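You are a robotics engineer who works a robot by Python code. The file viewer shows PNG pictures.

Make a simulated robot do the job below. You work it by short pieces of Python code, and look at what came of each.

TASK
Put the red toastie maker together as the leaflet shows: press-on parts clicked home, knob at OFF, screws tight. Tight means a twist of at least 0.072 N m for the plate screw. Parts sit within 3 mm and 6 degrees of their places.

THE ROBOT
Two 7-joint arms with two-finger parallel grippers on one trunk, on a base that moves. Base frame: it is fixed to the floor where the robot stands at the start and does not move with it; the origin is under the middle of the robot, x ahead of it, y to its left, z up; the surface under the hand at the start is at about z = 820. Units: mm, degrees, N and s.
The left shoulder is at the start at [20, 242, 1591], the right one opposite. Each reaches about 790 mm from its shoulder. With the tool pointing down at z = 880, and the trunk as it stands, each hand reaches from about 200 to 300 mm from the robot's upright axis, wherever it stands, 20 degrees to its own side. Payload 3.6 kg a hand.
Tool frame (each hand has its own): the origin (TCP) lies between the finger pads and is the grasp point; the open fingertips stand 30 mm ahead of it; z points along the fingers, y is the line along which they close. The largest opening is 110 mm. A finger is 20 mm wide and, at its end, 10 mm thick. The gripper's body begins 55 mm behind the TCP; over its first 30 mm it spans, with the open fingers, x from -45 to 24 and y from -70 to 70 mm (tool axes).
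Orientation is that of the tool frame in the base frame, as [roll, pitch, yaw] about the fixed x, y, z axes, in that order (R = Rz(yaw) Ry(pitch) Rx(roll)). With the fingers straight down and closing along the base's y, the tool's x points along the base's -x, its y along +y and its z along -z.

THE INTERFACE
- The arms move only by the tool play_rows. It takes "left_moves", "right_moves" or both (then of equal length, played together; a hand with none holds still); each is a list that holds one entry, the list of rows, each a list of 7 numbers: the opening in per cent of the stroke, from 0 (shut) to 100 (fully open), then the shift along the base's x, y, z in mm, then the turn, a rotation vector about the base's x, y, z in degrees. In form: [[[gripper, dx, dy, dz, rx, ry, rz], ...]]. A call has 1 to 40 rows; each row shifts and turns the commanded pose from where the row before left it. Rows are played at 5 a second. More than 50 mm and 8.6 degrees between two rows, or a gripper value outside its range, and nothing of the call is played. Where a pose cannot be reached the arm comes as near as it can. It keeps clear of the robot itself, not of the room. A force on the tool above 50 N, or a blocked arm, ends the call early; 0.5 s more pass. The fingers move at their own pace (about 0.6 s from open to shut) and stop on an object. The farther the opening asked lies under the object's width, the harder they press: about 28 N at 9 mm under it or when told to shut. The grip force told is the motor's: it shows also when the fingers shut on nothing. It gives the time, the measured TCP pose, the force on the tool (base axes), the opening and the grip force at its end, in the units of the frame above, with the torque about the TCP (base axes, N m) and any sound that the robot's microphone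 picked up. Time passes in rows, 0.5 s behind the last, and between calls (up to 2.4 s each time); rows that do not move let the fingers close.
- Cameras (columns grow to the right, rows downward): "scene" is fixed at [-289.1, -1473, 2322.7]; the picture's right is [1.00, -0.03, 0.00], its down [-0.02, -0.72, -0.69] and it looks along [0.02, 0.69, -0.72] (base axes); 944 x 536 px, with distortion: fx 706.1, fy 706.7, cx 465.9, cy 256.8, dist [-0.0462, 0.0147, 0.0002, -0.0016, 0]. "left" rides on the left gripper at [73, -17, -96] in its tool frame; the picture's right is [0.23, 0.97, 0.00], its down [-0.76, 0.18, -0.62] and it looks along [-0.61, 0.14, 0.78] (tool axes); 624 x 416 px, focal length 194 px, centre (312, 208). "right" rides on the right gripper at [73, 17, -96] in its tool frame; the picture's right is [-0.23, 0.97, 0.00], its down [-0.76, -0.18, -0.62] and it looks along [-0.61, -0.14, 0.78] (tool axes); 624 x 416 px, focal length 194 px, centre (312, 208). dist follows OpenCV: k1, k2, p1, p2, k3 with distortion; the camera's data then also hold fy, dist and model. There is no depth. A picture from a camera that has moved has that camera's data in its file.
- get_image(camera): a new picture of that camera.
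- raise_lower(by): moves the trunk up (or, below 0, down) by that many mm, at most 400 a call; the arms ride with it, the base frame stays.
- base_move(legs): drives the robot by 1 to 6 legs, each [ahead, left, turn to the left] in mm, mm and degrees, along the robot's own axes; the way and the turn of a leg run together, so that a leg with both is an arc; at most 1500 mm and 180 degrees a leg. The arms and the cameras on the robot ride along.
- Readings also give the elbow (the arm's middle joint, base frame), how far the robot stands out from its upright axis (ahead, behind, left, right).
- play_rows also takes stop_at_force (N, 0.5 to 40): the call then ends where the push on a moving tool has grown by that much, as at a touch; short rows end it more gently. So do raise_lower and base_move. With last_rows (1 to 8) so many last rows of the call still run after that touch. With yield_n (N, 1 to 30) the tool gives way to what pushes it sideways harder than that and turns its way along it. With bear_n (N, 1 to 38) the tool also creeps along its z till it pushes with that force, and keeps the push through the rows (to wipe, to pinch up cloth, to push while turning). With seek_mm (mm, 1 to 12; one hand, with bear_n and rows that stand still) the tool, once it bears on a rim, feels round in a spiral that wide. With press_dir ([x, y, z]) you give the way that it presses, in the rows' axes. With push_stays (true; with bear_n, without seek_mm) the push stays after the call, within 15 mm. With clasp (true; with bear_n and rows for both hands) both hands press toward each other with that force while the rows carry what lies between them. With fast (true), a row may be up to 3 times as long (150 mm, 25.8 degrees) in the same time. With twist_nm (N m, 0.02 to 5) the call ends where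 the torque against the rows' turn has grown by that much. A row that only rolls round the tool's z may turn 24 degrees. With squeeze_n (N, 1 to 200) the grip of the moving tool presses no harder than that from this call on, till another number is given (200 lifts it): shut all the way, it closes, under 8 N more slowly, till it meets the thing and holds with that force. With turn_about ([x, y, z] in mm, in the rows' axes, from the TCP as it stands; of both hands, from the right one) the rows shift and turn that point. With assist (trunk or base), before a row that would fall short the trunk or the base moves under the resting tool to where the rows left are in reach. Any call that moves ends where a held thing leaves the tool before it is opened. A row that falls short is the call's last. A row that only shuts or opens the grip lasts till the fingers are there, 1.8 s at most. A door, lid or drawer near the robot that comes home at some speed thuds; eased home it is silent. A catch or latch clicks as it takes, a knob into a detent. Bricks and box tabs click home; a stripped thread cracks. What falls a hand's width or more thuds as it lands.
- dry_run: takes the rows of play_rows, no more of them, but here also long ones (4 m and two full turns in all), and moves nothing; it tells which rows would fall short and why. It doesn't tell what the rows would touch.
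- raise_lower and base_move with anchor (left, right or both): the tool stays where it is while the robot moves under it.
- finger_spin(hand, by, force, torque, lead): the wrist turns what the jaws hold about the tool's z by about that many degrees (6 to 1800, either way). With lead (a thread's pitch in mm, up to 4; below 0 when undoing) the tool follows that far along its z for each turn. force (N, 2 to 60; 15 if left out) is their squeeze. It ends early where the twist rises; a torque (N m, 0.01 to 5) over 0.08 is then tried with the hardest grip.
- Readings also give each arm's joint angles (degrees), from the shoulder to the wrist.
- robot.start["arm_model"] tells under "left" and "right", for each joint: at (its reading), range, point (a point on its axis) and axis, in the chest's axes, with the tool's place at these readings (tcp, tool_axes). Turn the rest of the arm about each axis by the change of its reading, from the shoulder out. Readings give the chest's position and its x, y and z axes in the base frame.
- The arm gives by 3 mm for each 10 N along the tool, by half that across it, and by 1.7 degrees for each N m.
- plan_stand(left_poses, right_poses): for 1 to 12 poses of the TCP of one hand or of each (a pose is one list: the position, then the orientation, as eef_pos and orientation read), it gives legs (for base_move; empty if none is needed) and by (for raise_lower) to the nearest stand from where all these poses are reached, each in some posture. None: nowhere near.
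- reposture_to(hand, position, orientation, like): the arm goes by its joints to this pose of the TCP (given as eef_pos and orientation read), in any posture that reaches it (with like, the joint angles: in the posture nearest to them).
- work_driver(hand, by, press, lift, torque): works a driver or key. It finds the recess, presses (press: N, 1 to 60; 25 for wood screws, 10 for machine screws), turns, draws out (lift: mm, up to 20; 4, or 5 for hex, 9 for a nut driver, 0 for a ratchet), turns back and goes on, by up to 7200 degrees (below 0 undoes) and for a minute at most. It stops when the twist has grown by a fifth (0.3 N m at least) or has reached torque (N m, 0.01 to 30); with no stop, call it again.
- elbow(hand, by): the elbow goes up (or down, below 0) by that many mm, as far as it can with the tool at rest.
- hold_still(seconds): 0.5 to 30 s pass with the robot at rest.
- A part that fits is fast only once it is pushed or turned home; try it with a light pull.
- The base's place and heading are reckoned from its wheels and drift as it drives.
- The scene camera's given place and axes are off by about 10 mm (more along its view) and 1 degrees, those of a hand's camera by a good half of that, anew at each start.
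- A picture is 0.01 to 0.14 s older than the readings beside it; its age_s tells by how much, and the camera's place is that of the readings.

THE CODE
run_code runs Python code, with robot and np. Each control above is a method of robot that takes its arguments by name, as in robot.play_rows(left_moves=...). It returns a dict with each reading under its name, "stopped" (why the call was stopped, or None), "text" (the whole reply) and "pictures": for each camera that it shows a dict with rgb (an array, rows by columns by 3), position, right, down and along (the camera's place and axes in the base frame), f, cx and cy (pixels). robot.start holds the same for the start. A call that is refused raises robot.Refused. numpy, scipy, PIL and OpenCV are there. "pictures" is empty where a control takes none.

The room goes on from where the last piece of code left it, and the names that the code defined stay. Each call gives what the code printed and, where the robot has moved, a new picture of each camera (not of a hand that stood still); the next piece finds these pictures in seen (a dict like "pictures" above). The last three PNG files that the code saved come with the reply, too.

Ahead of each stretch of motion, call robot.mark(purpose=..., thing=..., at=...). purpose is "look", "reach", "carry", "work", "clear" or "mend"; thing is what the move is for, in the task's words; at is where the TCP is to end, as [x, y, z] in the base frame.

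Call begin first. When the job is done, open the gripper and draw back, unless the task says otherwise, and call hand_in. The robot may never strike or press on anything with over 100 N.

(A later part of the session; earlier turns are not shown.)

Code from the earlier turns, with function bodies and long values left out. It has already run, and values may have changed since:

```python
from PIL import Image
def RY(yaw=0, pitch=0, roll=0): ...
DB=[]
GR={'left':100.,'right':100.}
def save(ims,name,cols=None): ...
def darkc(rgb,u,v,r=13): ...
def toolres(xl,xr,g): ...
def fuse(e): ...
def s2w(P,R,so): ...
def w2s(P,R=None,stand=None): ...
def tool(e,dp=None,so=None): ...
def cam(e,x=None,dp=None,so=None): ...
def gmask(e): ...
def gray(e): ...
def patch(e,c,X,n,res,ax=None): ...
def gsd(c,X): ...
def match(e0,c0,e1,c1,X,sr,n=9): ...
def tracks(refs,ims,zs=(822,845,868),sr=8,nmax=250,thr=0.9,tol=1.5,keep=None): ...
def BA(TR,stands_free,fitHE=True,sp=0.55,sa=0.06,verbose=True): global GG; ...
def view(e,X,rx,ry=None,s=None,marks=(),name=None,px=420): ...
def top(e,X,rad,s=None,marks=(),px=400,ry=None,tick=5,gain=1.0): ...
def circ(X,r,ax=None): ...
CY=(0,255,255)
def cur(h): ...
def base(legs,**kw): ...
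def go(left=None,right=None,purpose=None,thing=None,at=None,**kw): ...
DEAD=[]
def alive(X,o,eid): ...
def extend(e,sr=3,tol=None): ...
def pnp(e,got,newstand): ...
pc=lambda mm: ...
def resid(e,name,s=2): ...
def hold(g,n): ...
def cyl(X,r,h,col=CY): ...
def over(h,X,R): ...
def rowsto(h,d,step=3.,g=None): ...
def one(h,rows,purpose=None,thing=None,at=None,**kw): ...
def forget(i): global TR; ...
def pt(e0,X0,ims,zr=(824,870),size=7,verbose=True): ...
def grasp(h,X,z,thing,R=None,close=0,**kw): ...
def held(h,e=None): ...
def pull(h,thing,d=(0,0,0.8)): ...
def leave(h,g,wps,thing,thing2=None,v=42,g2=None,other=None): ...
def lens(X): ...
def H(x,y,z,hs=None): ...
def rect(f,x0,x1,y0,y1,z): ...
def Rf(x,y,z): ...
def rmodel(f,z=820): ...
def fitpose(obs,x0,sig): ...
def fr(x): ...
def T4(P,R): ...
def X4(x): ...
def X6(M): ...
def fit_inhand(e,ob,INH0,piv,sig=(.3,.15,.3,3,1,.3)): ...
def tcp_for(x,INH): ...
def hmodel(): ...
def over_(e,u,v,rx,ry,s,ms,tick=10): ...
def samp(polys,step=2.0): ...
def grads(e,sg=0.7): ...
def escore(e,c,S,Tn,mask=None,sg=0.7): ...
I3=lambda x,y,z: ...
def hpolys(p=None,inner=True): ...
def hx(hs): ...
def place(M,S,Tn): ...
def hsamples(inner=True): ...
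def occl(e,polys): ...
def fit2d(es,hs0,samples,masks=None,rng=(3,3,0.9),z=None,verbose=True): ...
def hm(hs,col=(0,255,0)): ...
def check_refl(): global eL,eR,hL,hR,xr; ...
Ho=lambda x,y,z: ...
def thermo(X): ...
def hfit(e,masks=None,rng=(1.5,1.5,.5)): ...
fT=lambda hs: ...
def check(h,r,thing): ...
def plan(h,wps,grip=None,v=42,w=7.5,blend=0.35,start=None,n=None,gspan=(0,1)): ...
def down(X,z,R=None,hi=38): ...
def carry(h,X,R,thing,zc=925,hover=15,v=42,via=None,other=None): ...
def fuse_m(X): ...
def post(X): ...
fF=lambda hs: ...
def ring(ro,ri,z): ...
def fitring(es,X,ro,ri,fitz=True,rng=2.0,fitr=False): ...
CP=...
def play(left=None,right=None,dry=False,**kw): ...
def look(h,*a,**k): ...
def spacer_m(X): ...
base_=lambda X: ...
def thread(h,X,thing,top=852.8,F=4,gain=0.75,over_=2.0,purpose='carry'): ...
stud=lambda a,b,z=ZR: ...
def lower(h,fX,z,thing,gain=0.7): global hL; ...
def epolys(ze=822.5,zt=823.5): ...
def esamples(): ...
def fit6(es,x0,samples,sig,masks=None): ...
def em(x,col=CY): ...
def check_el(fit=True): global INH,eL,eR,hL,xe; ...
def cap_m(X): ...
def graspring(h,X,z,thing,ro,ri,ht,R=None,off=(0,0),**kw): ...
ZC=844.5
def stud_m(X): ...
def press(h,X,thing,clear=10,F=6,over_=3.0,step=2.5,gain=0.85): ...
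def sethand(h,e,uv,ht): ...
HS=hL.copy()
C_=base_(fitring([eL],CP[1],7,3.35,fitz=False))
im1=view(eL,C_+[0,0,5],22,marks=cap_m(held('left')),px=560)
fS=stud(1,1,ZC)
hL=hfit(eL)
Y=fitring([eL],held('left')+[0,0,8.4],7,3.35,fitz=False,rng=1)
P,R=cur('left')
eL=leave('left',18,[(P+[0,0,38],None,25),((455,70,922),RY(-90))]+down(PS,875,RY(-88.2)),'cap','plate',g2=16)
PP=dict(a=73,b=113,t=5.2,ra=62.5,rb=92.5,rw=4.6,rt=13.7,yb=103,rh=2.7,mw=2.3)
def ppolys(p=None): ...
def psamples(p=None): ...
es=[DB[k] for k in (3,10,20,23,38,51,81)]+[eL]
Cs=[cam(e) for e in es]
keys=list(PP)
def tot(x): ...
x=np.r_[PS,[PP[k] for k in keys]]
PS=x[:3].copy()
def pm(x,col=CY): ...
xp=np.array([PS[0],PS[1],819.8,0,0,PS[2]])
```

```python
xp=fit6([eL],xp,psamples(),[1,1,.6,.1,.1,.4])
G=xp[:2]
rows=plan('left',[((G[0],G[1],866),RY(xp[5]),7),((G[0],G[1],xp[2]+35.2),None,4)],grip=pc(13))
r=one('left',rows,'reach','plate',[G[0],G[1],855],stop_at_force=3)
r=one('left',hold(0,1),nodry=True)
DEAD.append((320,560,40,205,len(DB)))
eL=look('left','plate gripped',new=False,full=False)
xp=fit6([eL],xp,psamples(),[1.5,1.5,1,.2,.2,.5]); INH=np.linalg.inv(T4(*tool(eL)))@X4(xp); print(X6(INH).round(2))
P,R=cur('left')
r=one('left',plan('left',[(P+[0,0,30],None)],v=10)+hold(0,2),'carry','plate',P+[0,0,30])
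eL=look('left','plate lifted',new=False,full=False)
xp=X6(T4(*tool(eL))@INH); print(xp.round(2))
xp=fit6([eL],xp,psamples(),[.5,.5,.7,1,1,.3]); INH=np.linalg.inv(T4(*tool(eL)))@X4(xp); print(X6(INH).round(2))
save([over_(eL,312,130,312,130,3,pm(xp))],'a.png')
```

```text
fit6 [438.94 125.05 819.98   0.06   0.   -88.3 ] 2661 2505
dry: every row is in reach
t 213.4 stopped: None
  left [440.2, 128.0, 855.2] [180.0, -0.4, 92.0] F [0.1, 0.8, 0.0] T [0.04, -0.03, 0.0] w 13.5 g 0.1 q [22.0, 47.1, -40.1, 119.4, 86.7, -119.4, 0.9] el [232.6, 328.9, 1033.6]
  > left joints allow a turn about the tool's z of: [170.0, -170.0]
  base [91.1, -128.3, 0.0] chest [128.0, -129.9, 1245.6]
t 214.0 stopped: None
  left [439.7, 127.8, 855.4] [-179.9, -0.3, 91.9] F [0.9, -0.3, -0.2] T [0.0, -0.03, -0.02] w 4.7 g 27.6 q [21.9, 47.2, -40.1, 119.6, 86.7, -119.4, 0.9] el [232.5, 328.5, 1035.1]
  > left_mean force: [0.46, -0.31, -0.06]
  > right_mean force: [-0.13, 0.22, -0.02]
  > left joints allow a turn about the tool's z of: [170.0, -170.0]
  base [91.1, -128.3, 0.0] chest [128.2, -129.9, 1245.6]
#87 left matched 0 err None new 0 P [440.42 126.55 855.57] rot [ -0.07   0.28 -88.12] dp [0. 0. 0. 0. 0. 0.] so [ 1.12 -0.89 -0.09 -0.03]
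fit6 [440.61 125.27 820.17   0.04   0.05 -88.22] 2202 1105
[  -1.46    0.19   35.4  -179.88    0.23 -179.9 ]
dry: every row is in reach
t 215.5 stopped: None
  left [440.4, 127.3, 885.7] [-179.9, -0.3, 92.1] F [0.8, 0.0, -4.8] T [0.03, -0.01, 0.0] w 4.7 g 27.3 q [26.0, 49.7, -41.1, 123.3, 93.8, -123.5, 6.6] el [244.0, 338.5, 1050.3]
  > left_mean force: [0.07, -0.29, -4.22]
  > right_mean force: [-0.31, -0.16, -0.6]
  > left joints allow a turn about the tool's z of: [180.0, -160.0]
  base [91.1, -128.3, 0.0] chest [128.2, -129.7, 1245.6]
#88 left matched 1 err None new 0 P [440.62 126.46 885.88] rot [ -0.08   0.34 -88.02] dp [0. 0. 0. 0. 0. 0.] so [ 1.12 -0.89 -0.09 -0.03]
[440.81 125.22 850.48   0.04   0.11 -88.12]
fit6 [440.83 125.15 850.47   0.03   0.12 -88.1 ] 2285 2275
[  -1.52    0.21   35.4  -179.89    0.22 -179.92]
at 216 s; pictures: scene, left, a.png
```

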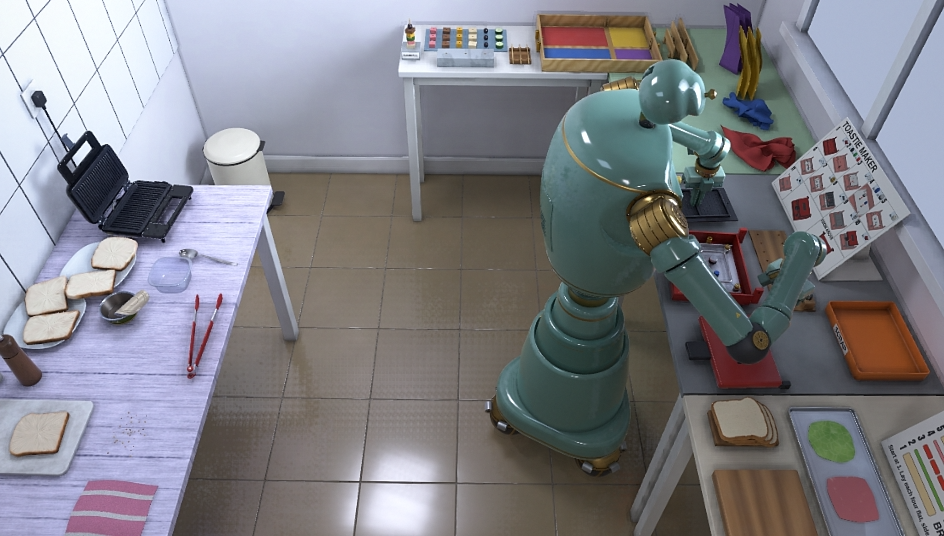

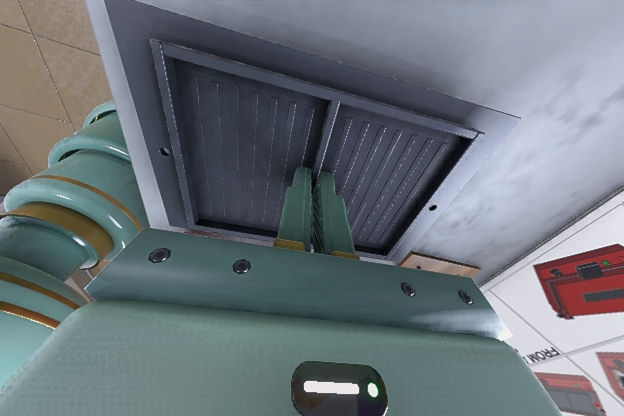

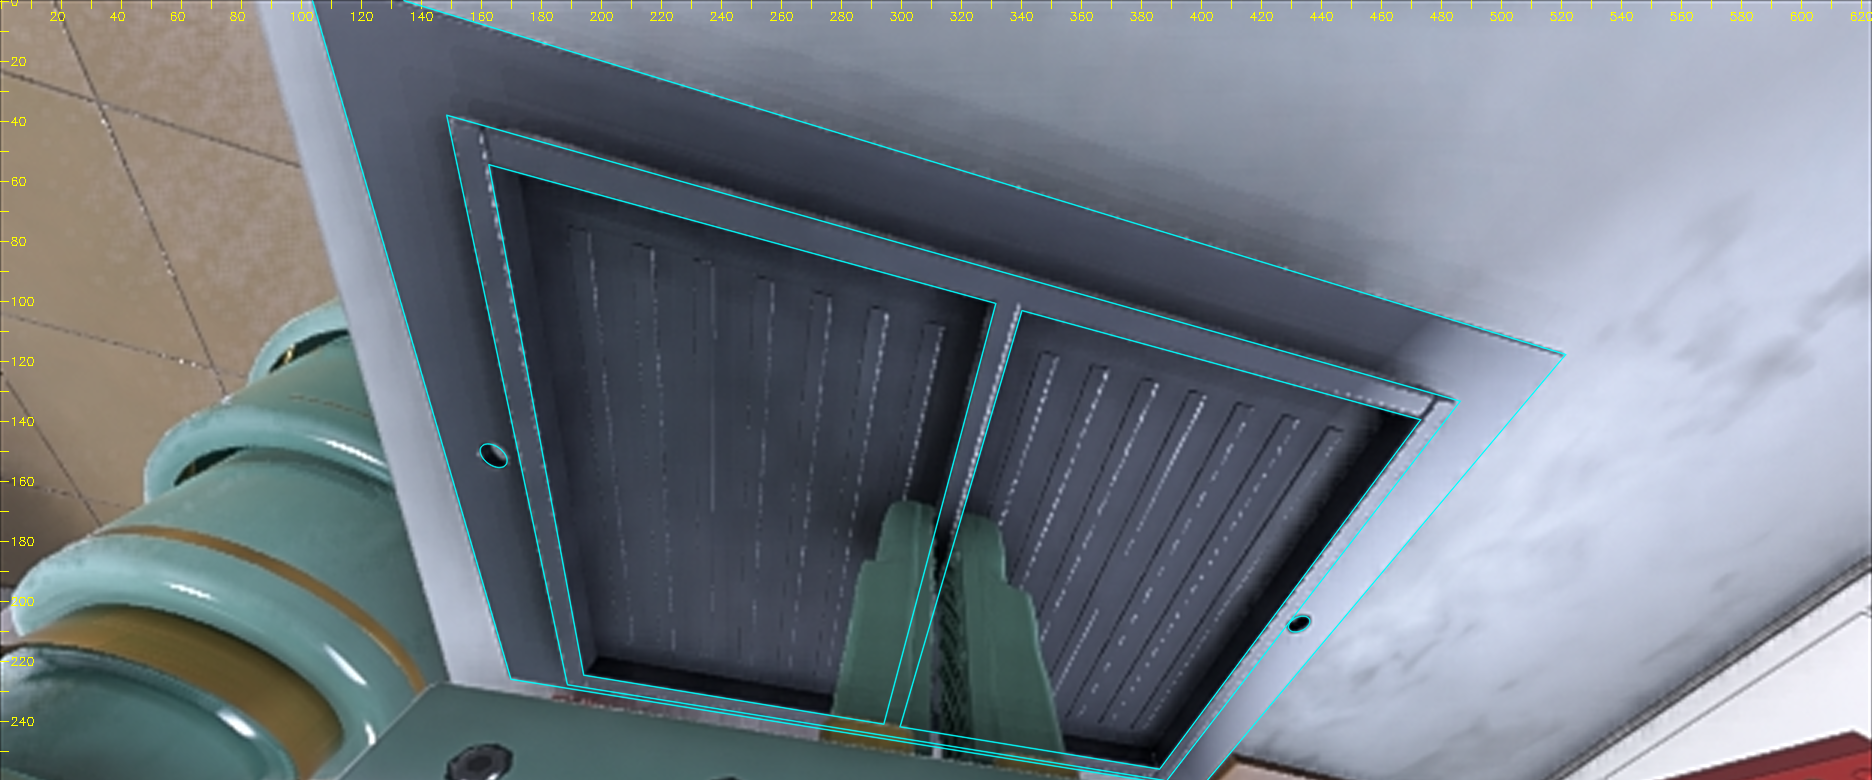

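```python
eR=look('right','inside check',new=False,full=False); hR=hfit(eR); HS=hR.copy()
im0=top(eR,[441,-122,848],90,ry=125,px=1000,tick=10)
Pt,Rt=tcp_for([HS[0],HS[1],868,0,0,HS[2]],INH); P,R=cur('left')
rows=plan('left',[((445,120,930),None,20),((448,20,940),RY(-45)),((Pt[0],Pt[1]+10,936),Rt)]+down(Pt,Pt[2],Rt,hi=28),v=30,w=7)
one('left',rows,'carry','plate',Pt)
def check_pl(fit=True):
    global eL,eR,xp,hL,hR,INH,xq
    eL=look('left','plate over',new=False,full=False); eR=look('right','plate over',new=False,full=False)
    xp=X6(T4(*tool(eL))@INH); print('rigid',xp.round(2))
    if fit: xp=fit6([eL],xp,psamples(),[.4,.4,.4,.3,.3,.2]); INH=np.linalg.inv(T4(*tool(eL)))@X4(xp)
    box=[fr(xp)(a,b,c) for a in(-75,75) for b in(-115,115) for c in(0,4)]
    hL=fit2d([eL],HS,hsamples(False),[occl(eL,[box])],rng=(2,2,.5)); hR=fit2d([eR],HS,hsamples(False),[occl(eR,[box])],rng=(1.5,1.5,.4))
    xq=fit6([eR],xp,psamples(),[1,1,.5,.1,.1,.3])
    print('to go L',(hL-xp[[0,1,5]]).round(2),'R',(hR-xq[[0,1,5]]).round(2))
    save([over_(eL,312,130,312,130,3,pm(xp)+hm(hL)[:2]+hm(hL)[2:4]+hm(hL)[10:12])],'b.png')
    save([over_(eR,500,130,124,130,4,pm(xq)+hm(hR)[:4]+hm(hR)[10:12])],'c.png')
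save([im0],'a.png'); check_pl()
```

```text
#89 right matched 126 err 0.12 new 0 P [ 517.42 -344.46  953.48] rot [-0.17  0.25 29.94] dp [ 0.06 -0.18 -0.38  0.02 -0.    0.04] so [ 1.12 -0.89 -0.09 -0.03]
fit [89] [ 441.31 -121.91   -5.29] 2479 median 1899
dry: every row is in reach
t 219.7 stopped: None
  left [439.4, -120.7, 901.8] [-180.0, -0.3, 174.6] F [-0.7, -0.3, -6.1] T [-0.02, 0.04, 0.02] w 4.7 g 28.0 q [55.1, 13.9, -76.0, 107.1, 98.7, -128.5, 124.7] el [386.9, 162.6, 1049.2]
  > left joints allow a turn about the tool's z of: [300.0, -50.0]
  base [91.1, -128.3, 0.0] chest [128.2, -130.0, 1245.3]
#90 left matched 5 err 0.14 new 0 P [ 439.69 -122.77  901.54] rot [-0.04  0.29 -5.5 ] dp [-0.67 -0.56 -0.34 -0.05  0.02 -0.03] so [ 1.12 -0.89 -0.09 -0.03]
#91 right matched 127 err 0.16 new 0 P [ 517.34 -344.64  953.22] rot [-0.17  0.25 29.94] dp [ 0.13 -0.22 -0.5   0.02  0.    0.05] so [ 1.12 -0.89 -0.09 -0.03]
rigid [ 441.05 -122.72  866.13    0.07    0.08   -5.58]
fit6 [ 441.1  -122.86  866.06   -0.12    0.06   -5.57] 2230 2098
fit [90] [ 441.27 -120.3    -5.38] 573 median 198
fit [91] [ 441.41 -121.94   -5.36] 599 median 453
fit6 [ 441.26 -123.52  866.47    0.1     0.14   -5.5 ] 1777 1610
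to go L [0.17 2.55 0.19] R [0.15 1.58 0.14]
at 220 s; pictures: scene, left, a.png, b.png, c.png
```

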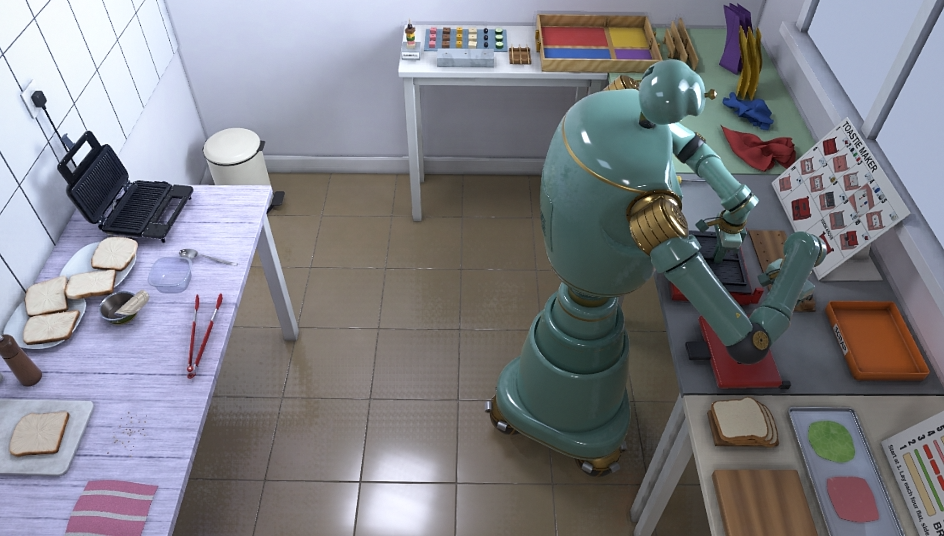

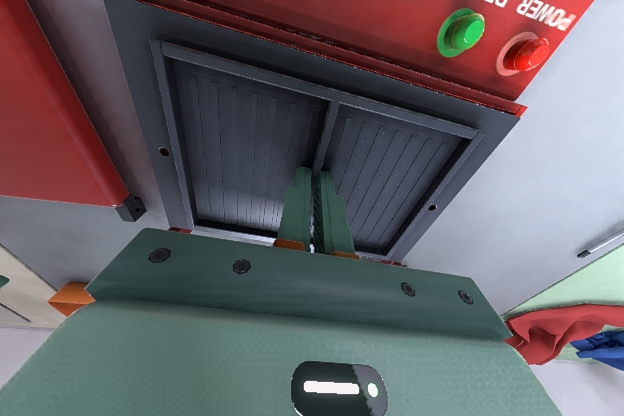

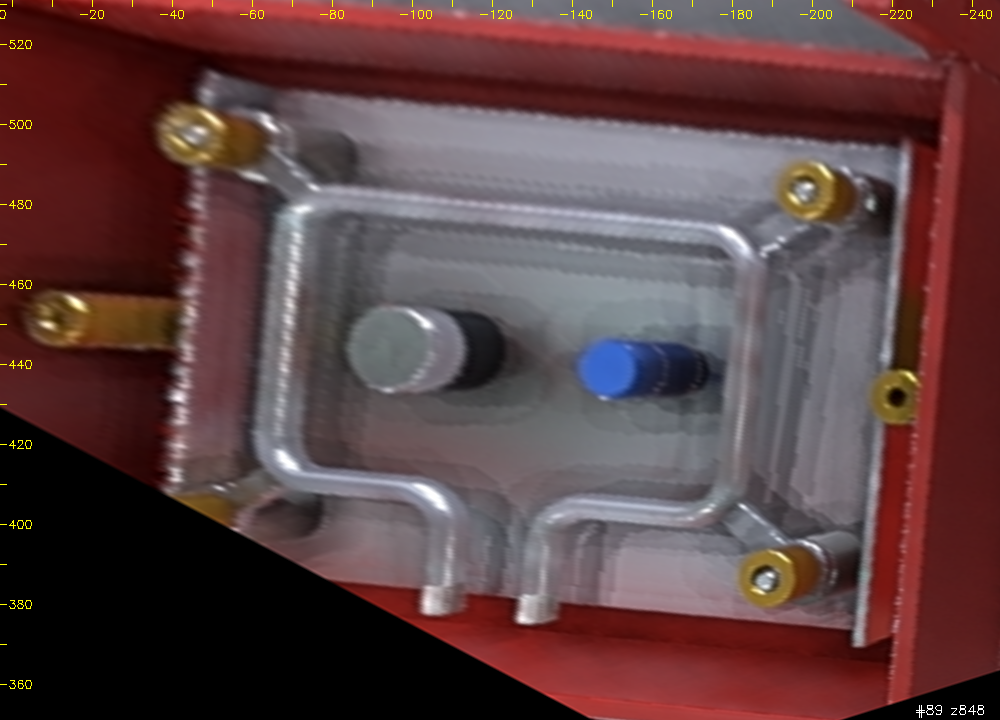

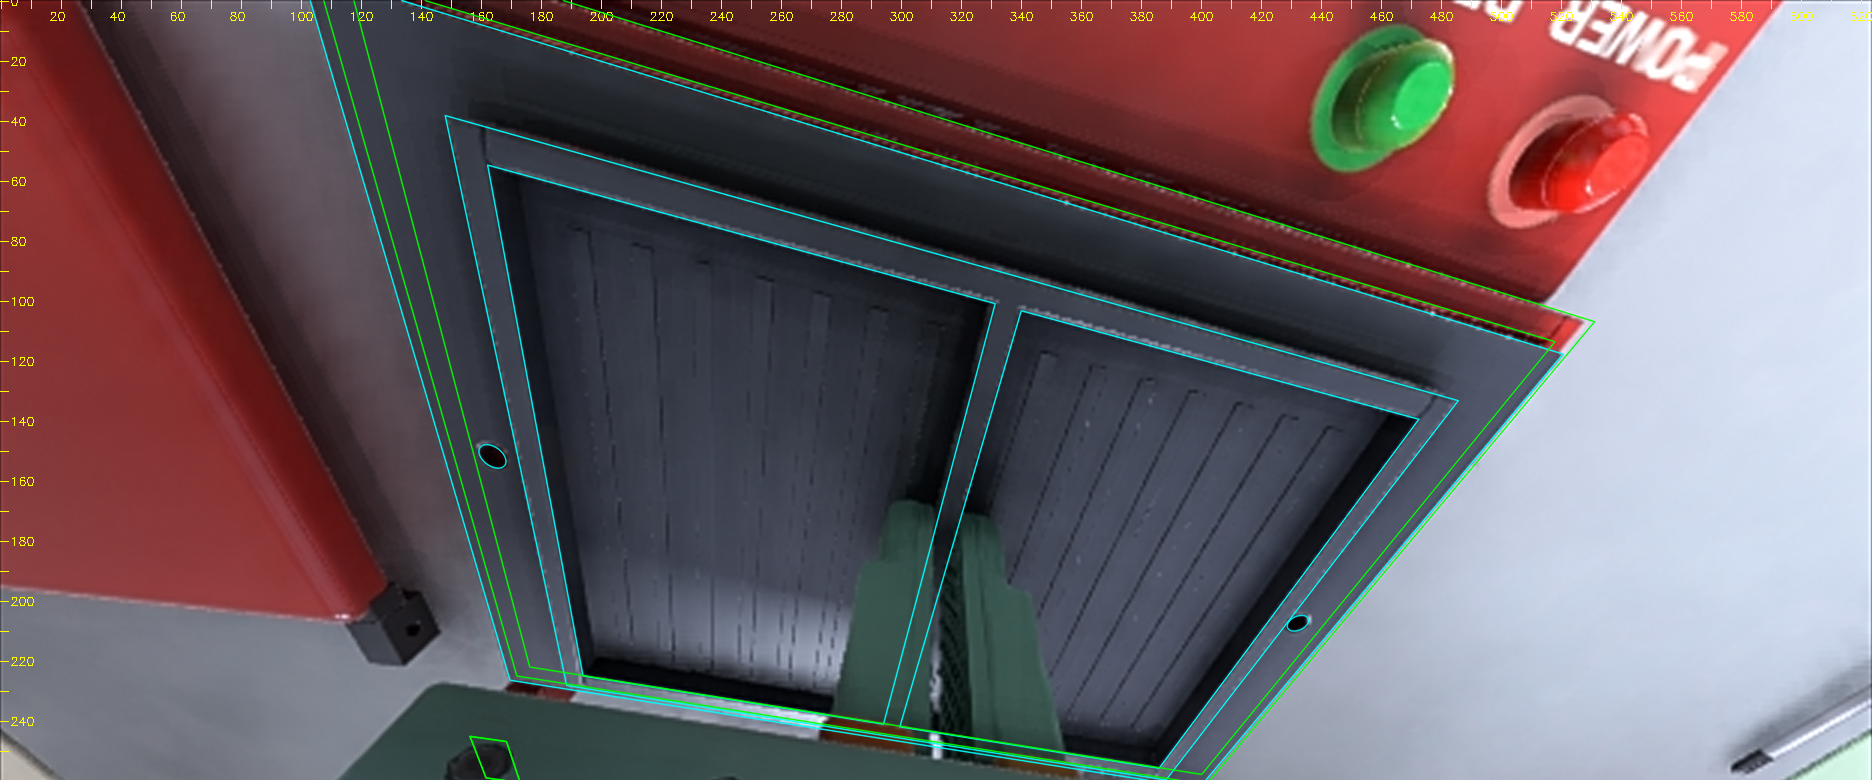

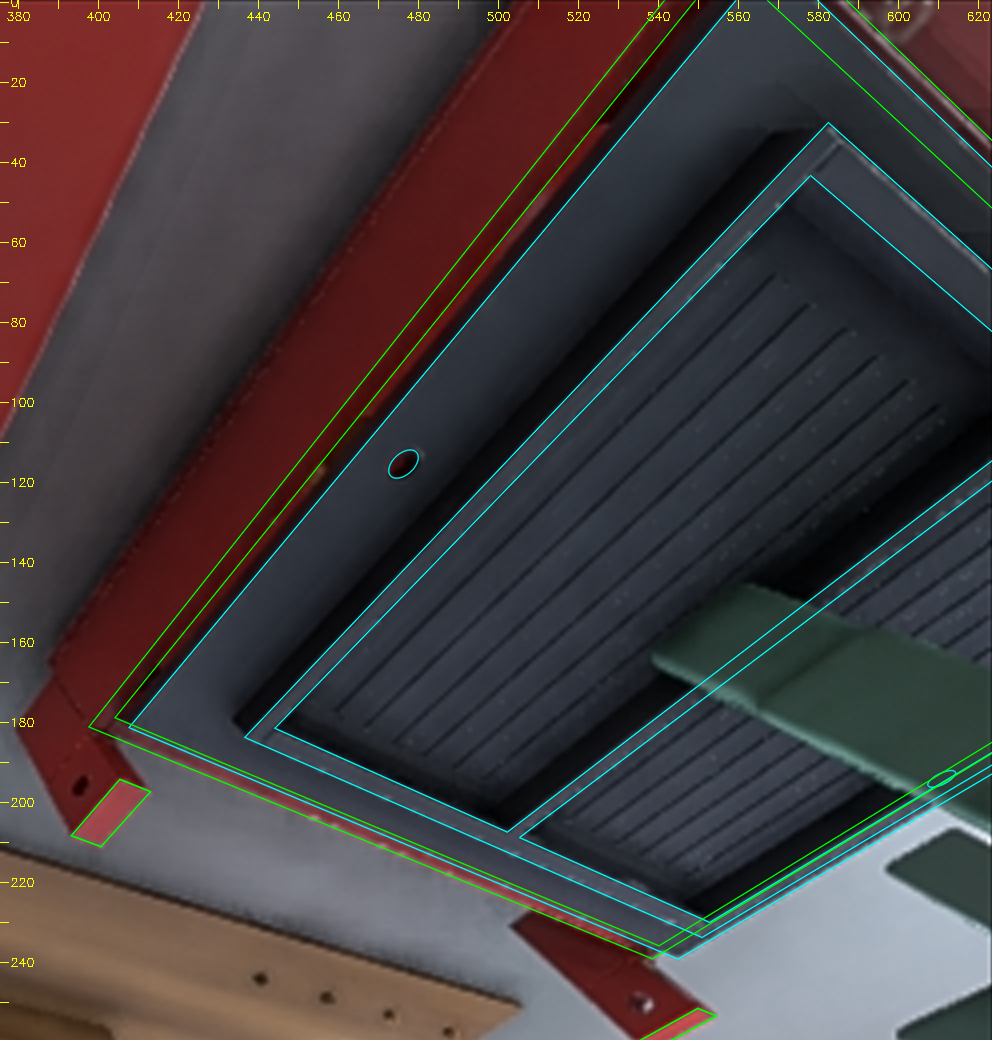

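```python
P,R=cur('left')
rows=[[GR['left'],0.15,1.3,-1.0,0.12,0.,0.16],[GR['left'],0,0,-1.0,0,0,0]]+rowsto('left',[0,0,-6],1.5)+rowsto('left',[0,0,-7.5],2.5)
r=one('left',rows,'carry','plate',P+[0.15,1.3,-13.5],stop_at_force=6)
eL=look('left','plate down',new=False,full=False); eR=look('right','plate down',new=False,full=False)
xp=X6(T4(*tool(eL))@INH); print('rigid',xp.round(2))
xp=fit6([eL],xp,psamples(),[.4,.4,.4,.5,.5,.2])
box=[fr(xp)(a,b,c) for a in(-73,73) for b in(-113,113) for c in(4,)]
hL=fit2d([eL],HS,hsamples(False),[occl(eL,[box])],rng=(1.5,1.5,.4)); hR=fit2d([eR],HS,hsamples(False),[occl(eR,[box])],rng=(1,1,.3))
xq=fit6([eR],xp,psamples(),[1,1,.5,.1,.1,.3])
print('to go L',(hL-xp[[0,1,5]]).round(2),'R',(hR-xq[[0,1,5]]).round(2))
save([view(eL,fr(xp)(0,103,4),14,px=400),view(eL,fr(xp)(0,-103,4),14,px=400),view(eR,fr(xq)(0,-103,4),14,px=400)],'a.png')
```

```text
dry: every row is in reach
t 221.9 stopped: stopped in row 8 (left hand): the force on the tool changed by as much as was asked; the commanded pose now lies on the row's line, as far along as the tool got
  left [438.9, -122.0, 895.8] [-180.0, 0.0, 175.0] F [0.3, 0.5, -2.6] T [-0.22, 0.02, -0.04] w 4.8 g 27.9 q [54.2, 13.9, -76.2, 106.6, 96.8, -127.3, 123.8] el [386.4, 158.2, 1043.1]
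  > left joints allow a turn about the tool's z of: [300.0, -50.0]
  > stopped in row 8 (left hand): the force on the tool changed by as much as was asked; the commanded pose now lies on the row's line, as far along as the tool got
  base [91.1, -128.3, 0.0] chest [128.2, -130.0, 1245.3]
#92 left matched 5 err 0.21 new 0 P [ 440.32 -122.97  894.83] rot [-0.11  0.03 -5.18] dp [ 0.12 -0.37 -0.51 -0.06  0.02 -0.05] so [ 1.12 -0.89 -0.09 -0.03]
#93 right matched 127 err 0.17 new 0 P [ 517.48 -344.52  953.19] rot [-0.16  0.26 29.95] dp [ 0.22 -0.09 -0.59  0.02  0.01  0.05] so [ 1.12 -0.89 -0.09 -0.03]
rigid [ 441.89 -123.11  859.35   -0.19   -0.21   -5.25]
fit6 [ 441.64 -122.83  861.88   -0.95   -0.1    -5.3 ] 1507 885
fit [92] [ 441.65 -122.19   -5.24] 1295 median 861
fit [93] [ 441.75 -121.6    -5.47] 1252 median 1041
fit6 [ 441.9  -122.89  861.09   -0.72   -0.15   -5.17] 1655 1298
to go L [0.01 0.65 0.06] R [-0.15  1.29 -0.3 ]
at 222 s; pictures: scene, left, a.png
```

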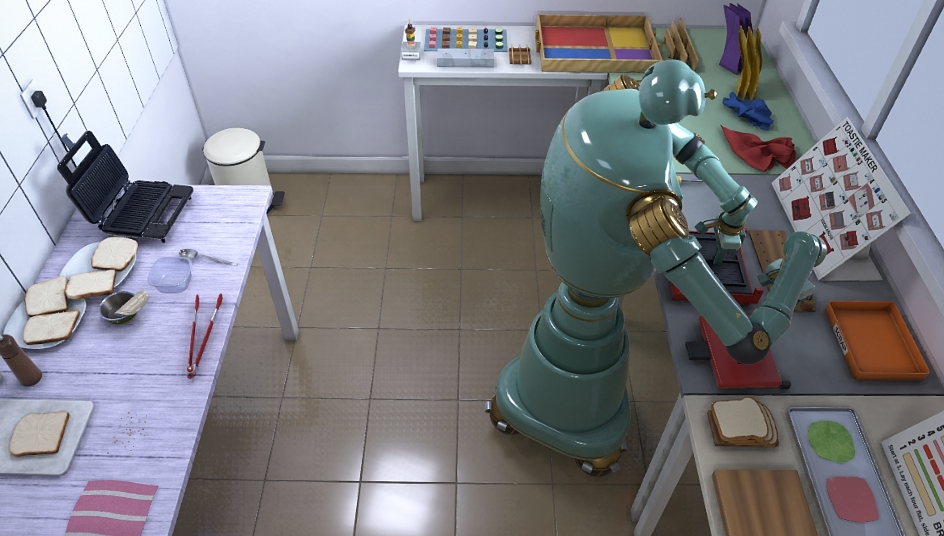

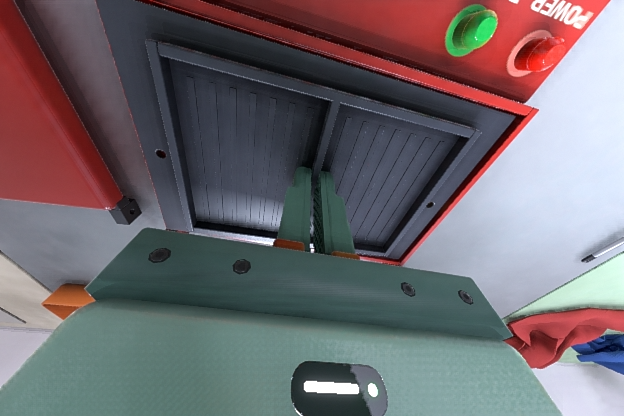

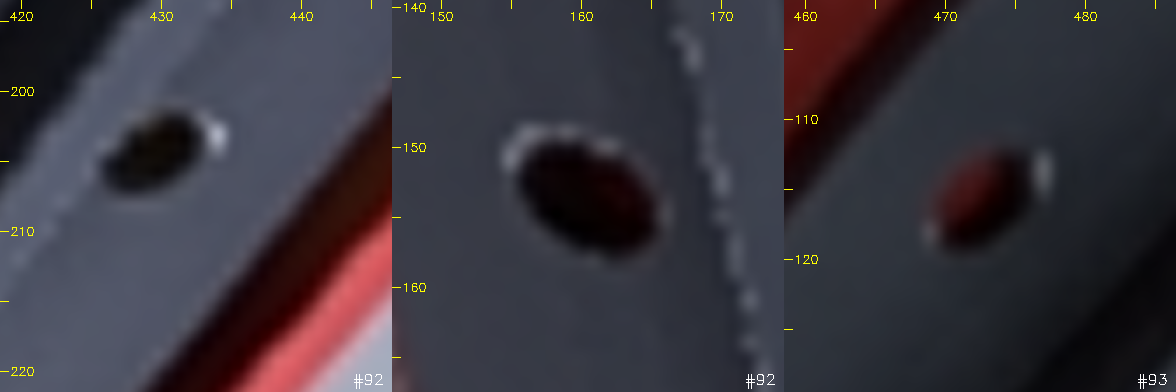

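```python
P,R=cur('left')
rows=rowsto('left',[-0.1,1.4,1.0],1.0)+hold(GR['left'],1)+rowsto('left',[0,0,-9.5],1.6)
r=one('left',rows,'carry','plate',P+[-0.1,1.4,-6.8],stop_at_force=7)
def plate_state():
    global eL,eR,xp,hL,hR,xq
    eL=look('left','plate down',new=False,full=False); eR=look('right','plate down',new=False,full=False)
    xp=X6(T4(*tool(eL))@INH); print('rigid',xp.round(2))
    xp=fit6([eL],xp,psamples(),[.6,.6,.6,.8,.6,.3])
    box=[fr(xp)(a,b,c) for a in(-70,70) for b in(-110,110) for c in(4,)]
    hL=fit2d([eL],HS,hsamples(False),[occl(eL,[box])],rng=(1.5,1.5,.4)); hR=fit2d([eR],HS,hsamples(False),[occl(eR,[box])],rng=(1,1,.3))
    xq=fit6([eR],xp,psamples(),[1,1,.5,.2,.2,.3])
    print('to go L',(hL-xp[[0,1,5]]).round(2),'R',(hR-xq[[0,1,5]]).round(2))
    save([view(eL,fr(xp)(0,103,4),14,px=400),view(eL,fr(xp)(0,-103,4),14,px=400),view(eR,fr(xq)(0,-103,4),14,px=400)],'a.png')
plate_state()
```

```text
dry: every row is in reach
t 224.1 stopped: None
  left [438.2, -120.5, 888.7] [179.9, 0.0, 174.8] F [-1.4, -3.0, 0.8] T [-0.09, 0.04, -0.12] w 4.7 g 27.4 q [53.5, 14.3, -76.4, 106.5, 95.6, -126.7, 122.9] el [381.1, 161.1, 1040.6]
  > left joints allow a turn about the tool's z of: [300.0, -50.0]
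  base [91.1, -128.3, 0.0] chest [127.9, -130.4, 1245.4]
#94 left matched 5 err 0.16 new 0 P [ 439.15 -120.86  889.37] rot [ 0.07 -0.   -5.22] dp [-0.29 -0.06 -0.16 -0.02  0.01  0.01] so [ 1.12 -0.89 -0.09 -0.03]
#95 right matched 127 err 0.17 new 0 P [ 517.16 -344.95  953.46] rot [-0.17  0.24 29.94] dp [ 0.03 -0.12 -0.42  0.02  0.    0.04] so [ 1.12 -0.89 -0.09 -0.03]
rigid [ 440.75 -120.9   853.89   -0.01   -0.24   -5.3 ]
fit6 [ 440.63 -120.87  853.85   -0.11    0.09   -5.36] 2194 2156
fit [94] [ 441.44 -121.98   -5.32] 1722 median 992
fit [95] [ 441.4  -121.81   -5.37] 1652 median 1454
fit6 [ 440.78 -121.3   853.7     0.03    0.05   -5.33] 1851 1691
to go L [ 0.81 -1.11  0.03] R [ 0.62 -0.51 -0.04]
at 224 s; pictures: scene, left, a.png
```

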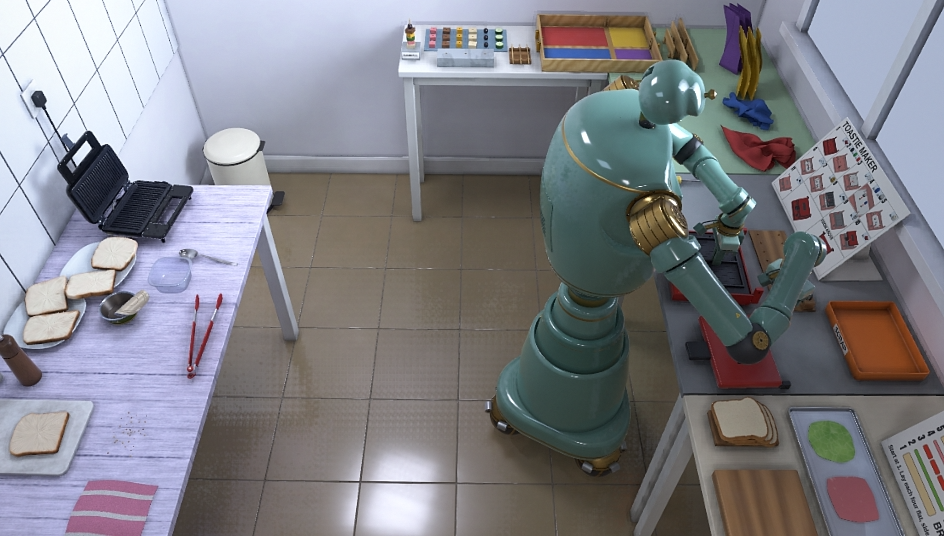

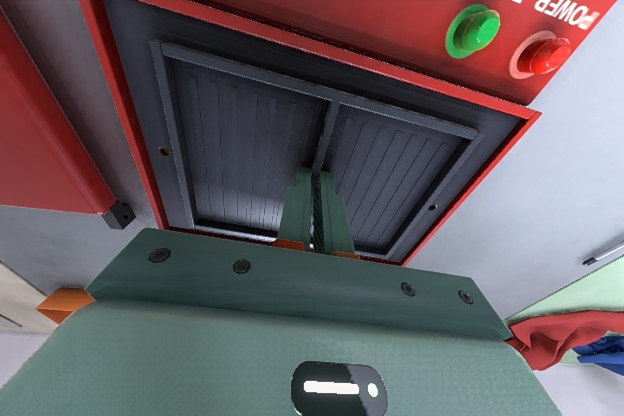

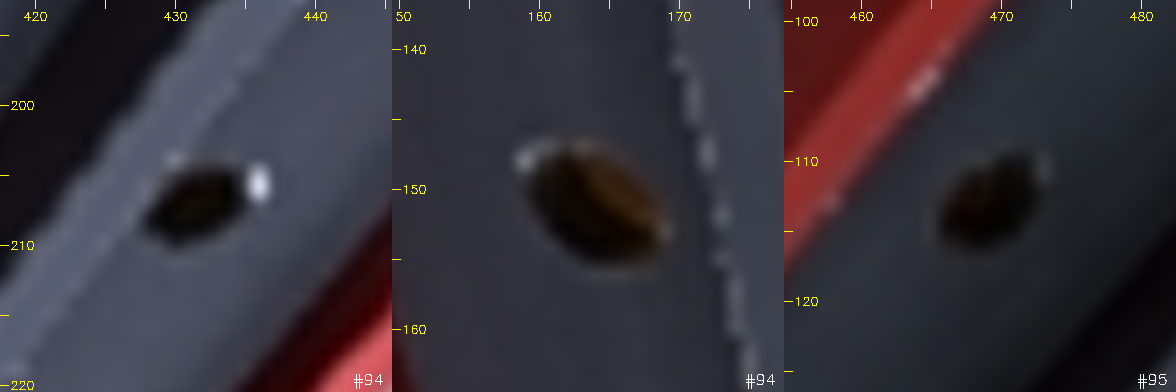

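```python
P,R=cur('left')
rows=rowsto('left',[0,0,1.4],2)+rowsto('left',[0.6,-1.1,0],0.7)+rowsto('left',[0,0,-1.8],0.9)
r=one('left',rows,'carry','plate',P+[0.6,-0.9,-0.3],nodry=True)
plate_state()
```

```text
t 225.3 stopped: None
  left [438.0, -121.1, 889.9] [179.8, 0.0, 175.0] F [-1.7, 2.6, 9.3] T [0.03, 0.12, -0.05] w 4.7 g 28.1 q [53.7, 14.1, -76.4, 106.1, 95.7, -126.7, 122.8] el [383.0, 160.2, 1041.2]
  > left joints allow a turn about the tool's z of: [290.0, -50.0]
  base [91.0, -128.2, 0.0] chest [127.6, -130.7, 1245.2]
#96 left matched 5 err 0.18 new 0 P [ 439.81 -121.17  889.79] rot [ 0.12 -0.02 -5.15] dp [ 0.3  -0.17 -0.57 -0.07  0.02 -0.04] so [ 1.12 -0.89 -0.09 -0.03]
#97 right matched 127 err 0.18 new 0 P [ 516.79 -344.51  953.58] rot [-0.22  0.2  29.95] dp [ 0.1  -0.41 -0.24  0.03  0.02  0.05] so [ 1.12 -0.89 -0.09 -0.03]
rigid [ 441.42 -121.18  854.32    0.04   -0.26   -5.23]
fit6 [ 440.67 -120.94  854.37   -0.24   -0.29   -5.19] 2104 2019
fit [96] [ 441.53 -122.19   -5.26] 1667 median 1011
fit [97] [ 441.44 -121.97   -5.33] 1638 median 1435
fit6 [ 441.44 -121.51  853.6     0.02   -0.06   -5.29] 1837 1191
to go L [ 0.86 -1.25 -0.07] R [ 0.   -0.46 -0.04]
at 225 s; pictures: scene, a.png
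```

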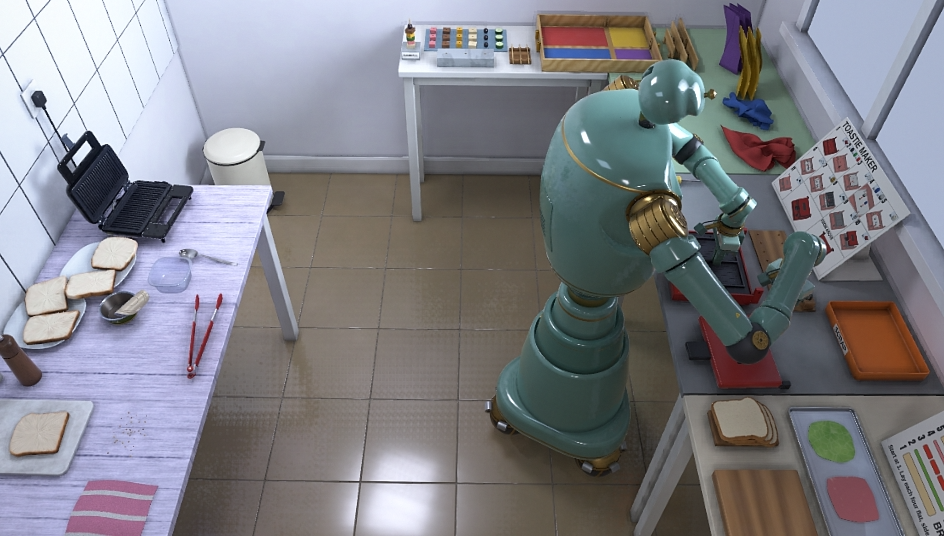

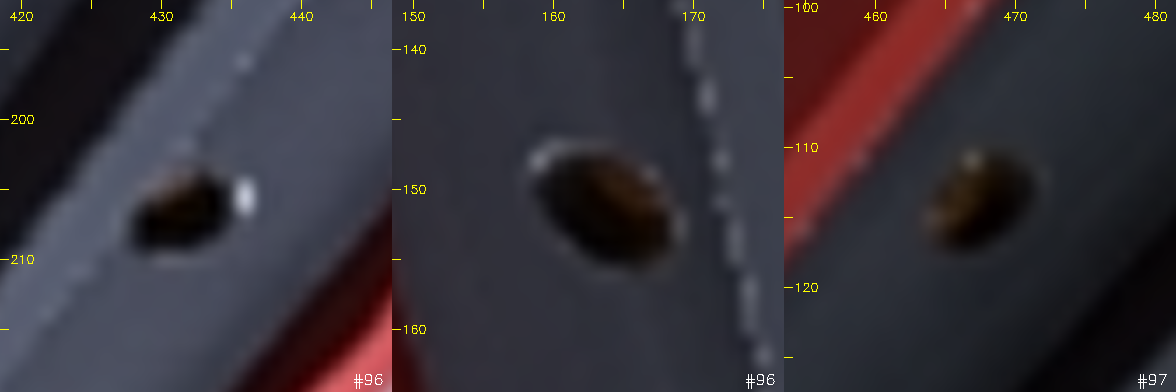

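```python
import inspect
plate_state()
r=robot.start; print(r['text'][:1500])
Image.fromarray(np.hstack([eL['rgb'],eR['rgb']])).resize((1872,624),Image.LANCZOS).save('b.png')
s=robot.get_image(camera='scene'); Image.fromarray(s['pictures']['scene']['rgb']).resize((1888,1072),Image.LANCZOS).save('c.png'); print(s['text'])
```

```text
#98 left matched 5 err 0.2 new 0 P [ 439.79 -121.19  889.8 ] rot [ 0.12 -0.02 -5.15] dp [ 0.29 -0.19 -0.56 -0.06  0.02 -0.04] so [ 1.12 -0.89 -0.09 -0.03]
#99 right matched 127 err 0.21 new 0 P [ 516.79 -344.51  953.56] rot [-0.23  0.2  29.95] dp [ 0.1  -0.41 -0.26  0.03  0.02  0.05] so [ 1.12 -0.89 -0.09 -0.03]
rigid [ 441.41 -121.19  854.32    0.04   -0.26   -5.23]
fit6 [ 440.66 -120.94  854.38   -0.25   -0.29   -5.19] 2077 1990
fit [98] [ 441.52 -122.2    -5.26] 1649 median 998
fit [99] [ 441.44 -121.99   -5.32] 1613 median 1410
fit6 [ 441.43 -121.51  853.57    0.02   -0.06   -5.29] 1805 1154
to go L [ 0.86 -1.26 -0.07] R [ 0.01 -0.48 -0.03]
clock: 0.0
left_eef_pos: [341.6, 68.4, 1176.9]
left_orientation: [180.0, -0.1, 179.9]
left_force: [-0.7, 0.9, -0.6]
left_wrist_torque: [0.0, 0.01, 0.03]
left_gripper_width: 110.1
left_grip_force: 0.1
left_joint angles: [30.3, 17.4, -58.7, 100.9, 79.9, -126.5, 105.7]
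left_elbow: [185.1, 309.2, 1335.4]
right_eef_pos: [326.4, -251.3, 1154.1]
right_orientation: [-180.0, 0.0, 180.0]
right_force: [0.1, 0.4, 0.2]
right_wrist_torque: [0.01, -0.01, 0.0]
right_gripper_width: 109.8
right_grip_force: 0.0
right_joint angles: [-0.6, -3.3, 4.1, 110.0, 50.8, -140.3, 48.9]
right_elbow: [45.1, -228.1, 1277.6]
trunk travel left (down, up): [-704.0, 59.0]
robot x, y, heading: [-3.0, 0.1, -0.0]
stands out: [397.0, 270.0, 379.0, 320.0]
chest position: [0.2, -0.2, 1590.3]
chest axes: [[1.0, 0.0, -0.0013], [0.0, 1.0, 0.0], [0.0013, 0.0, 1.0]]
taken
at 225 s; pictures: a.png, b.png, c.png
```

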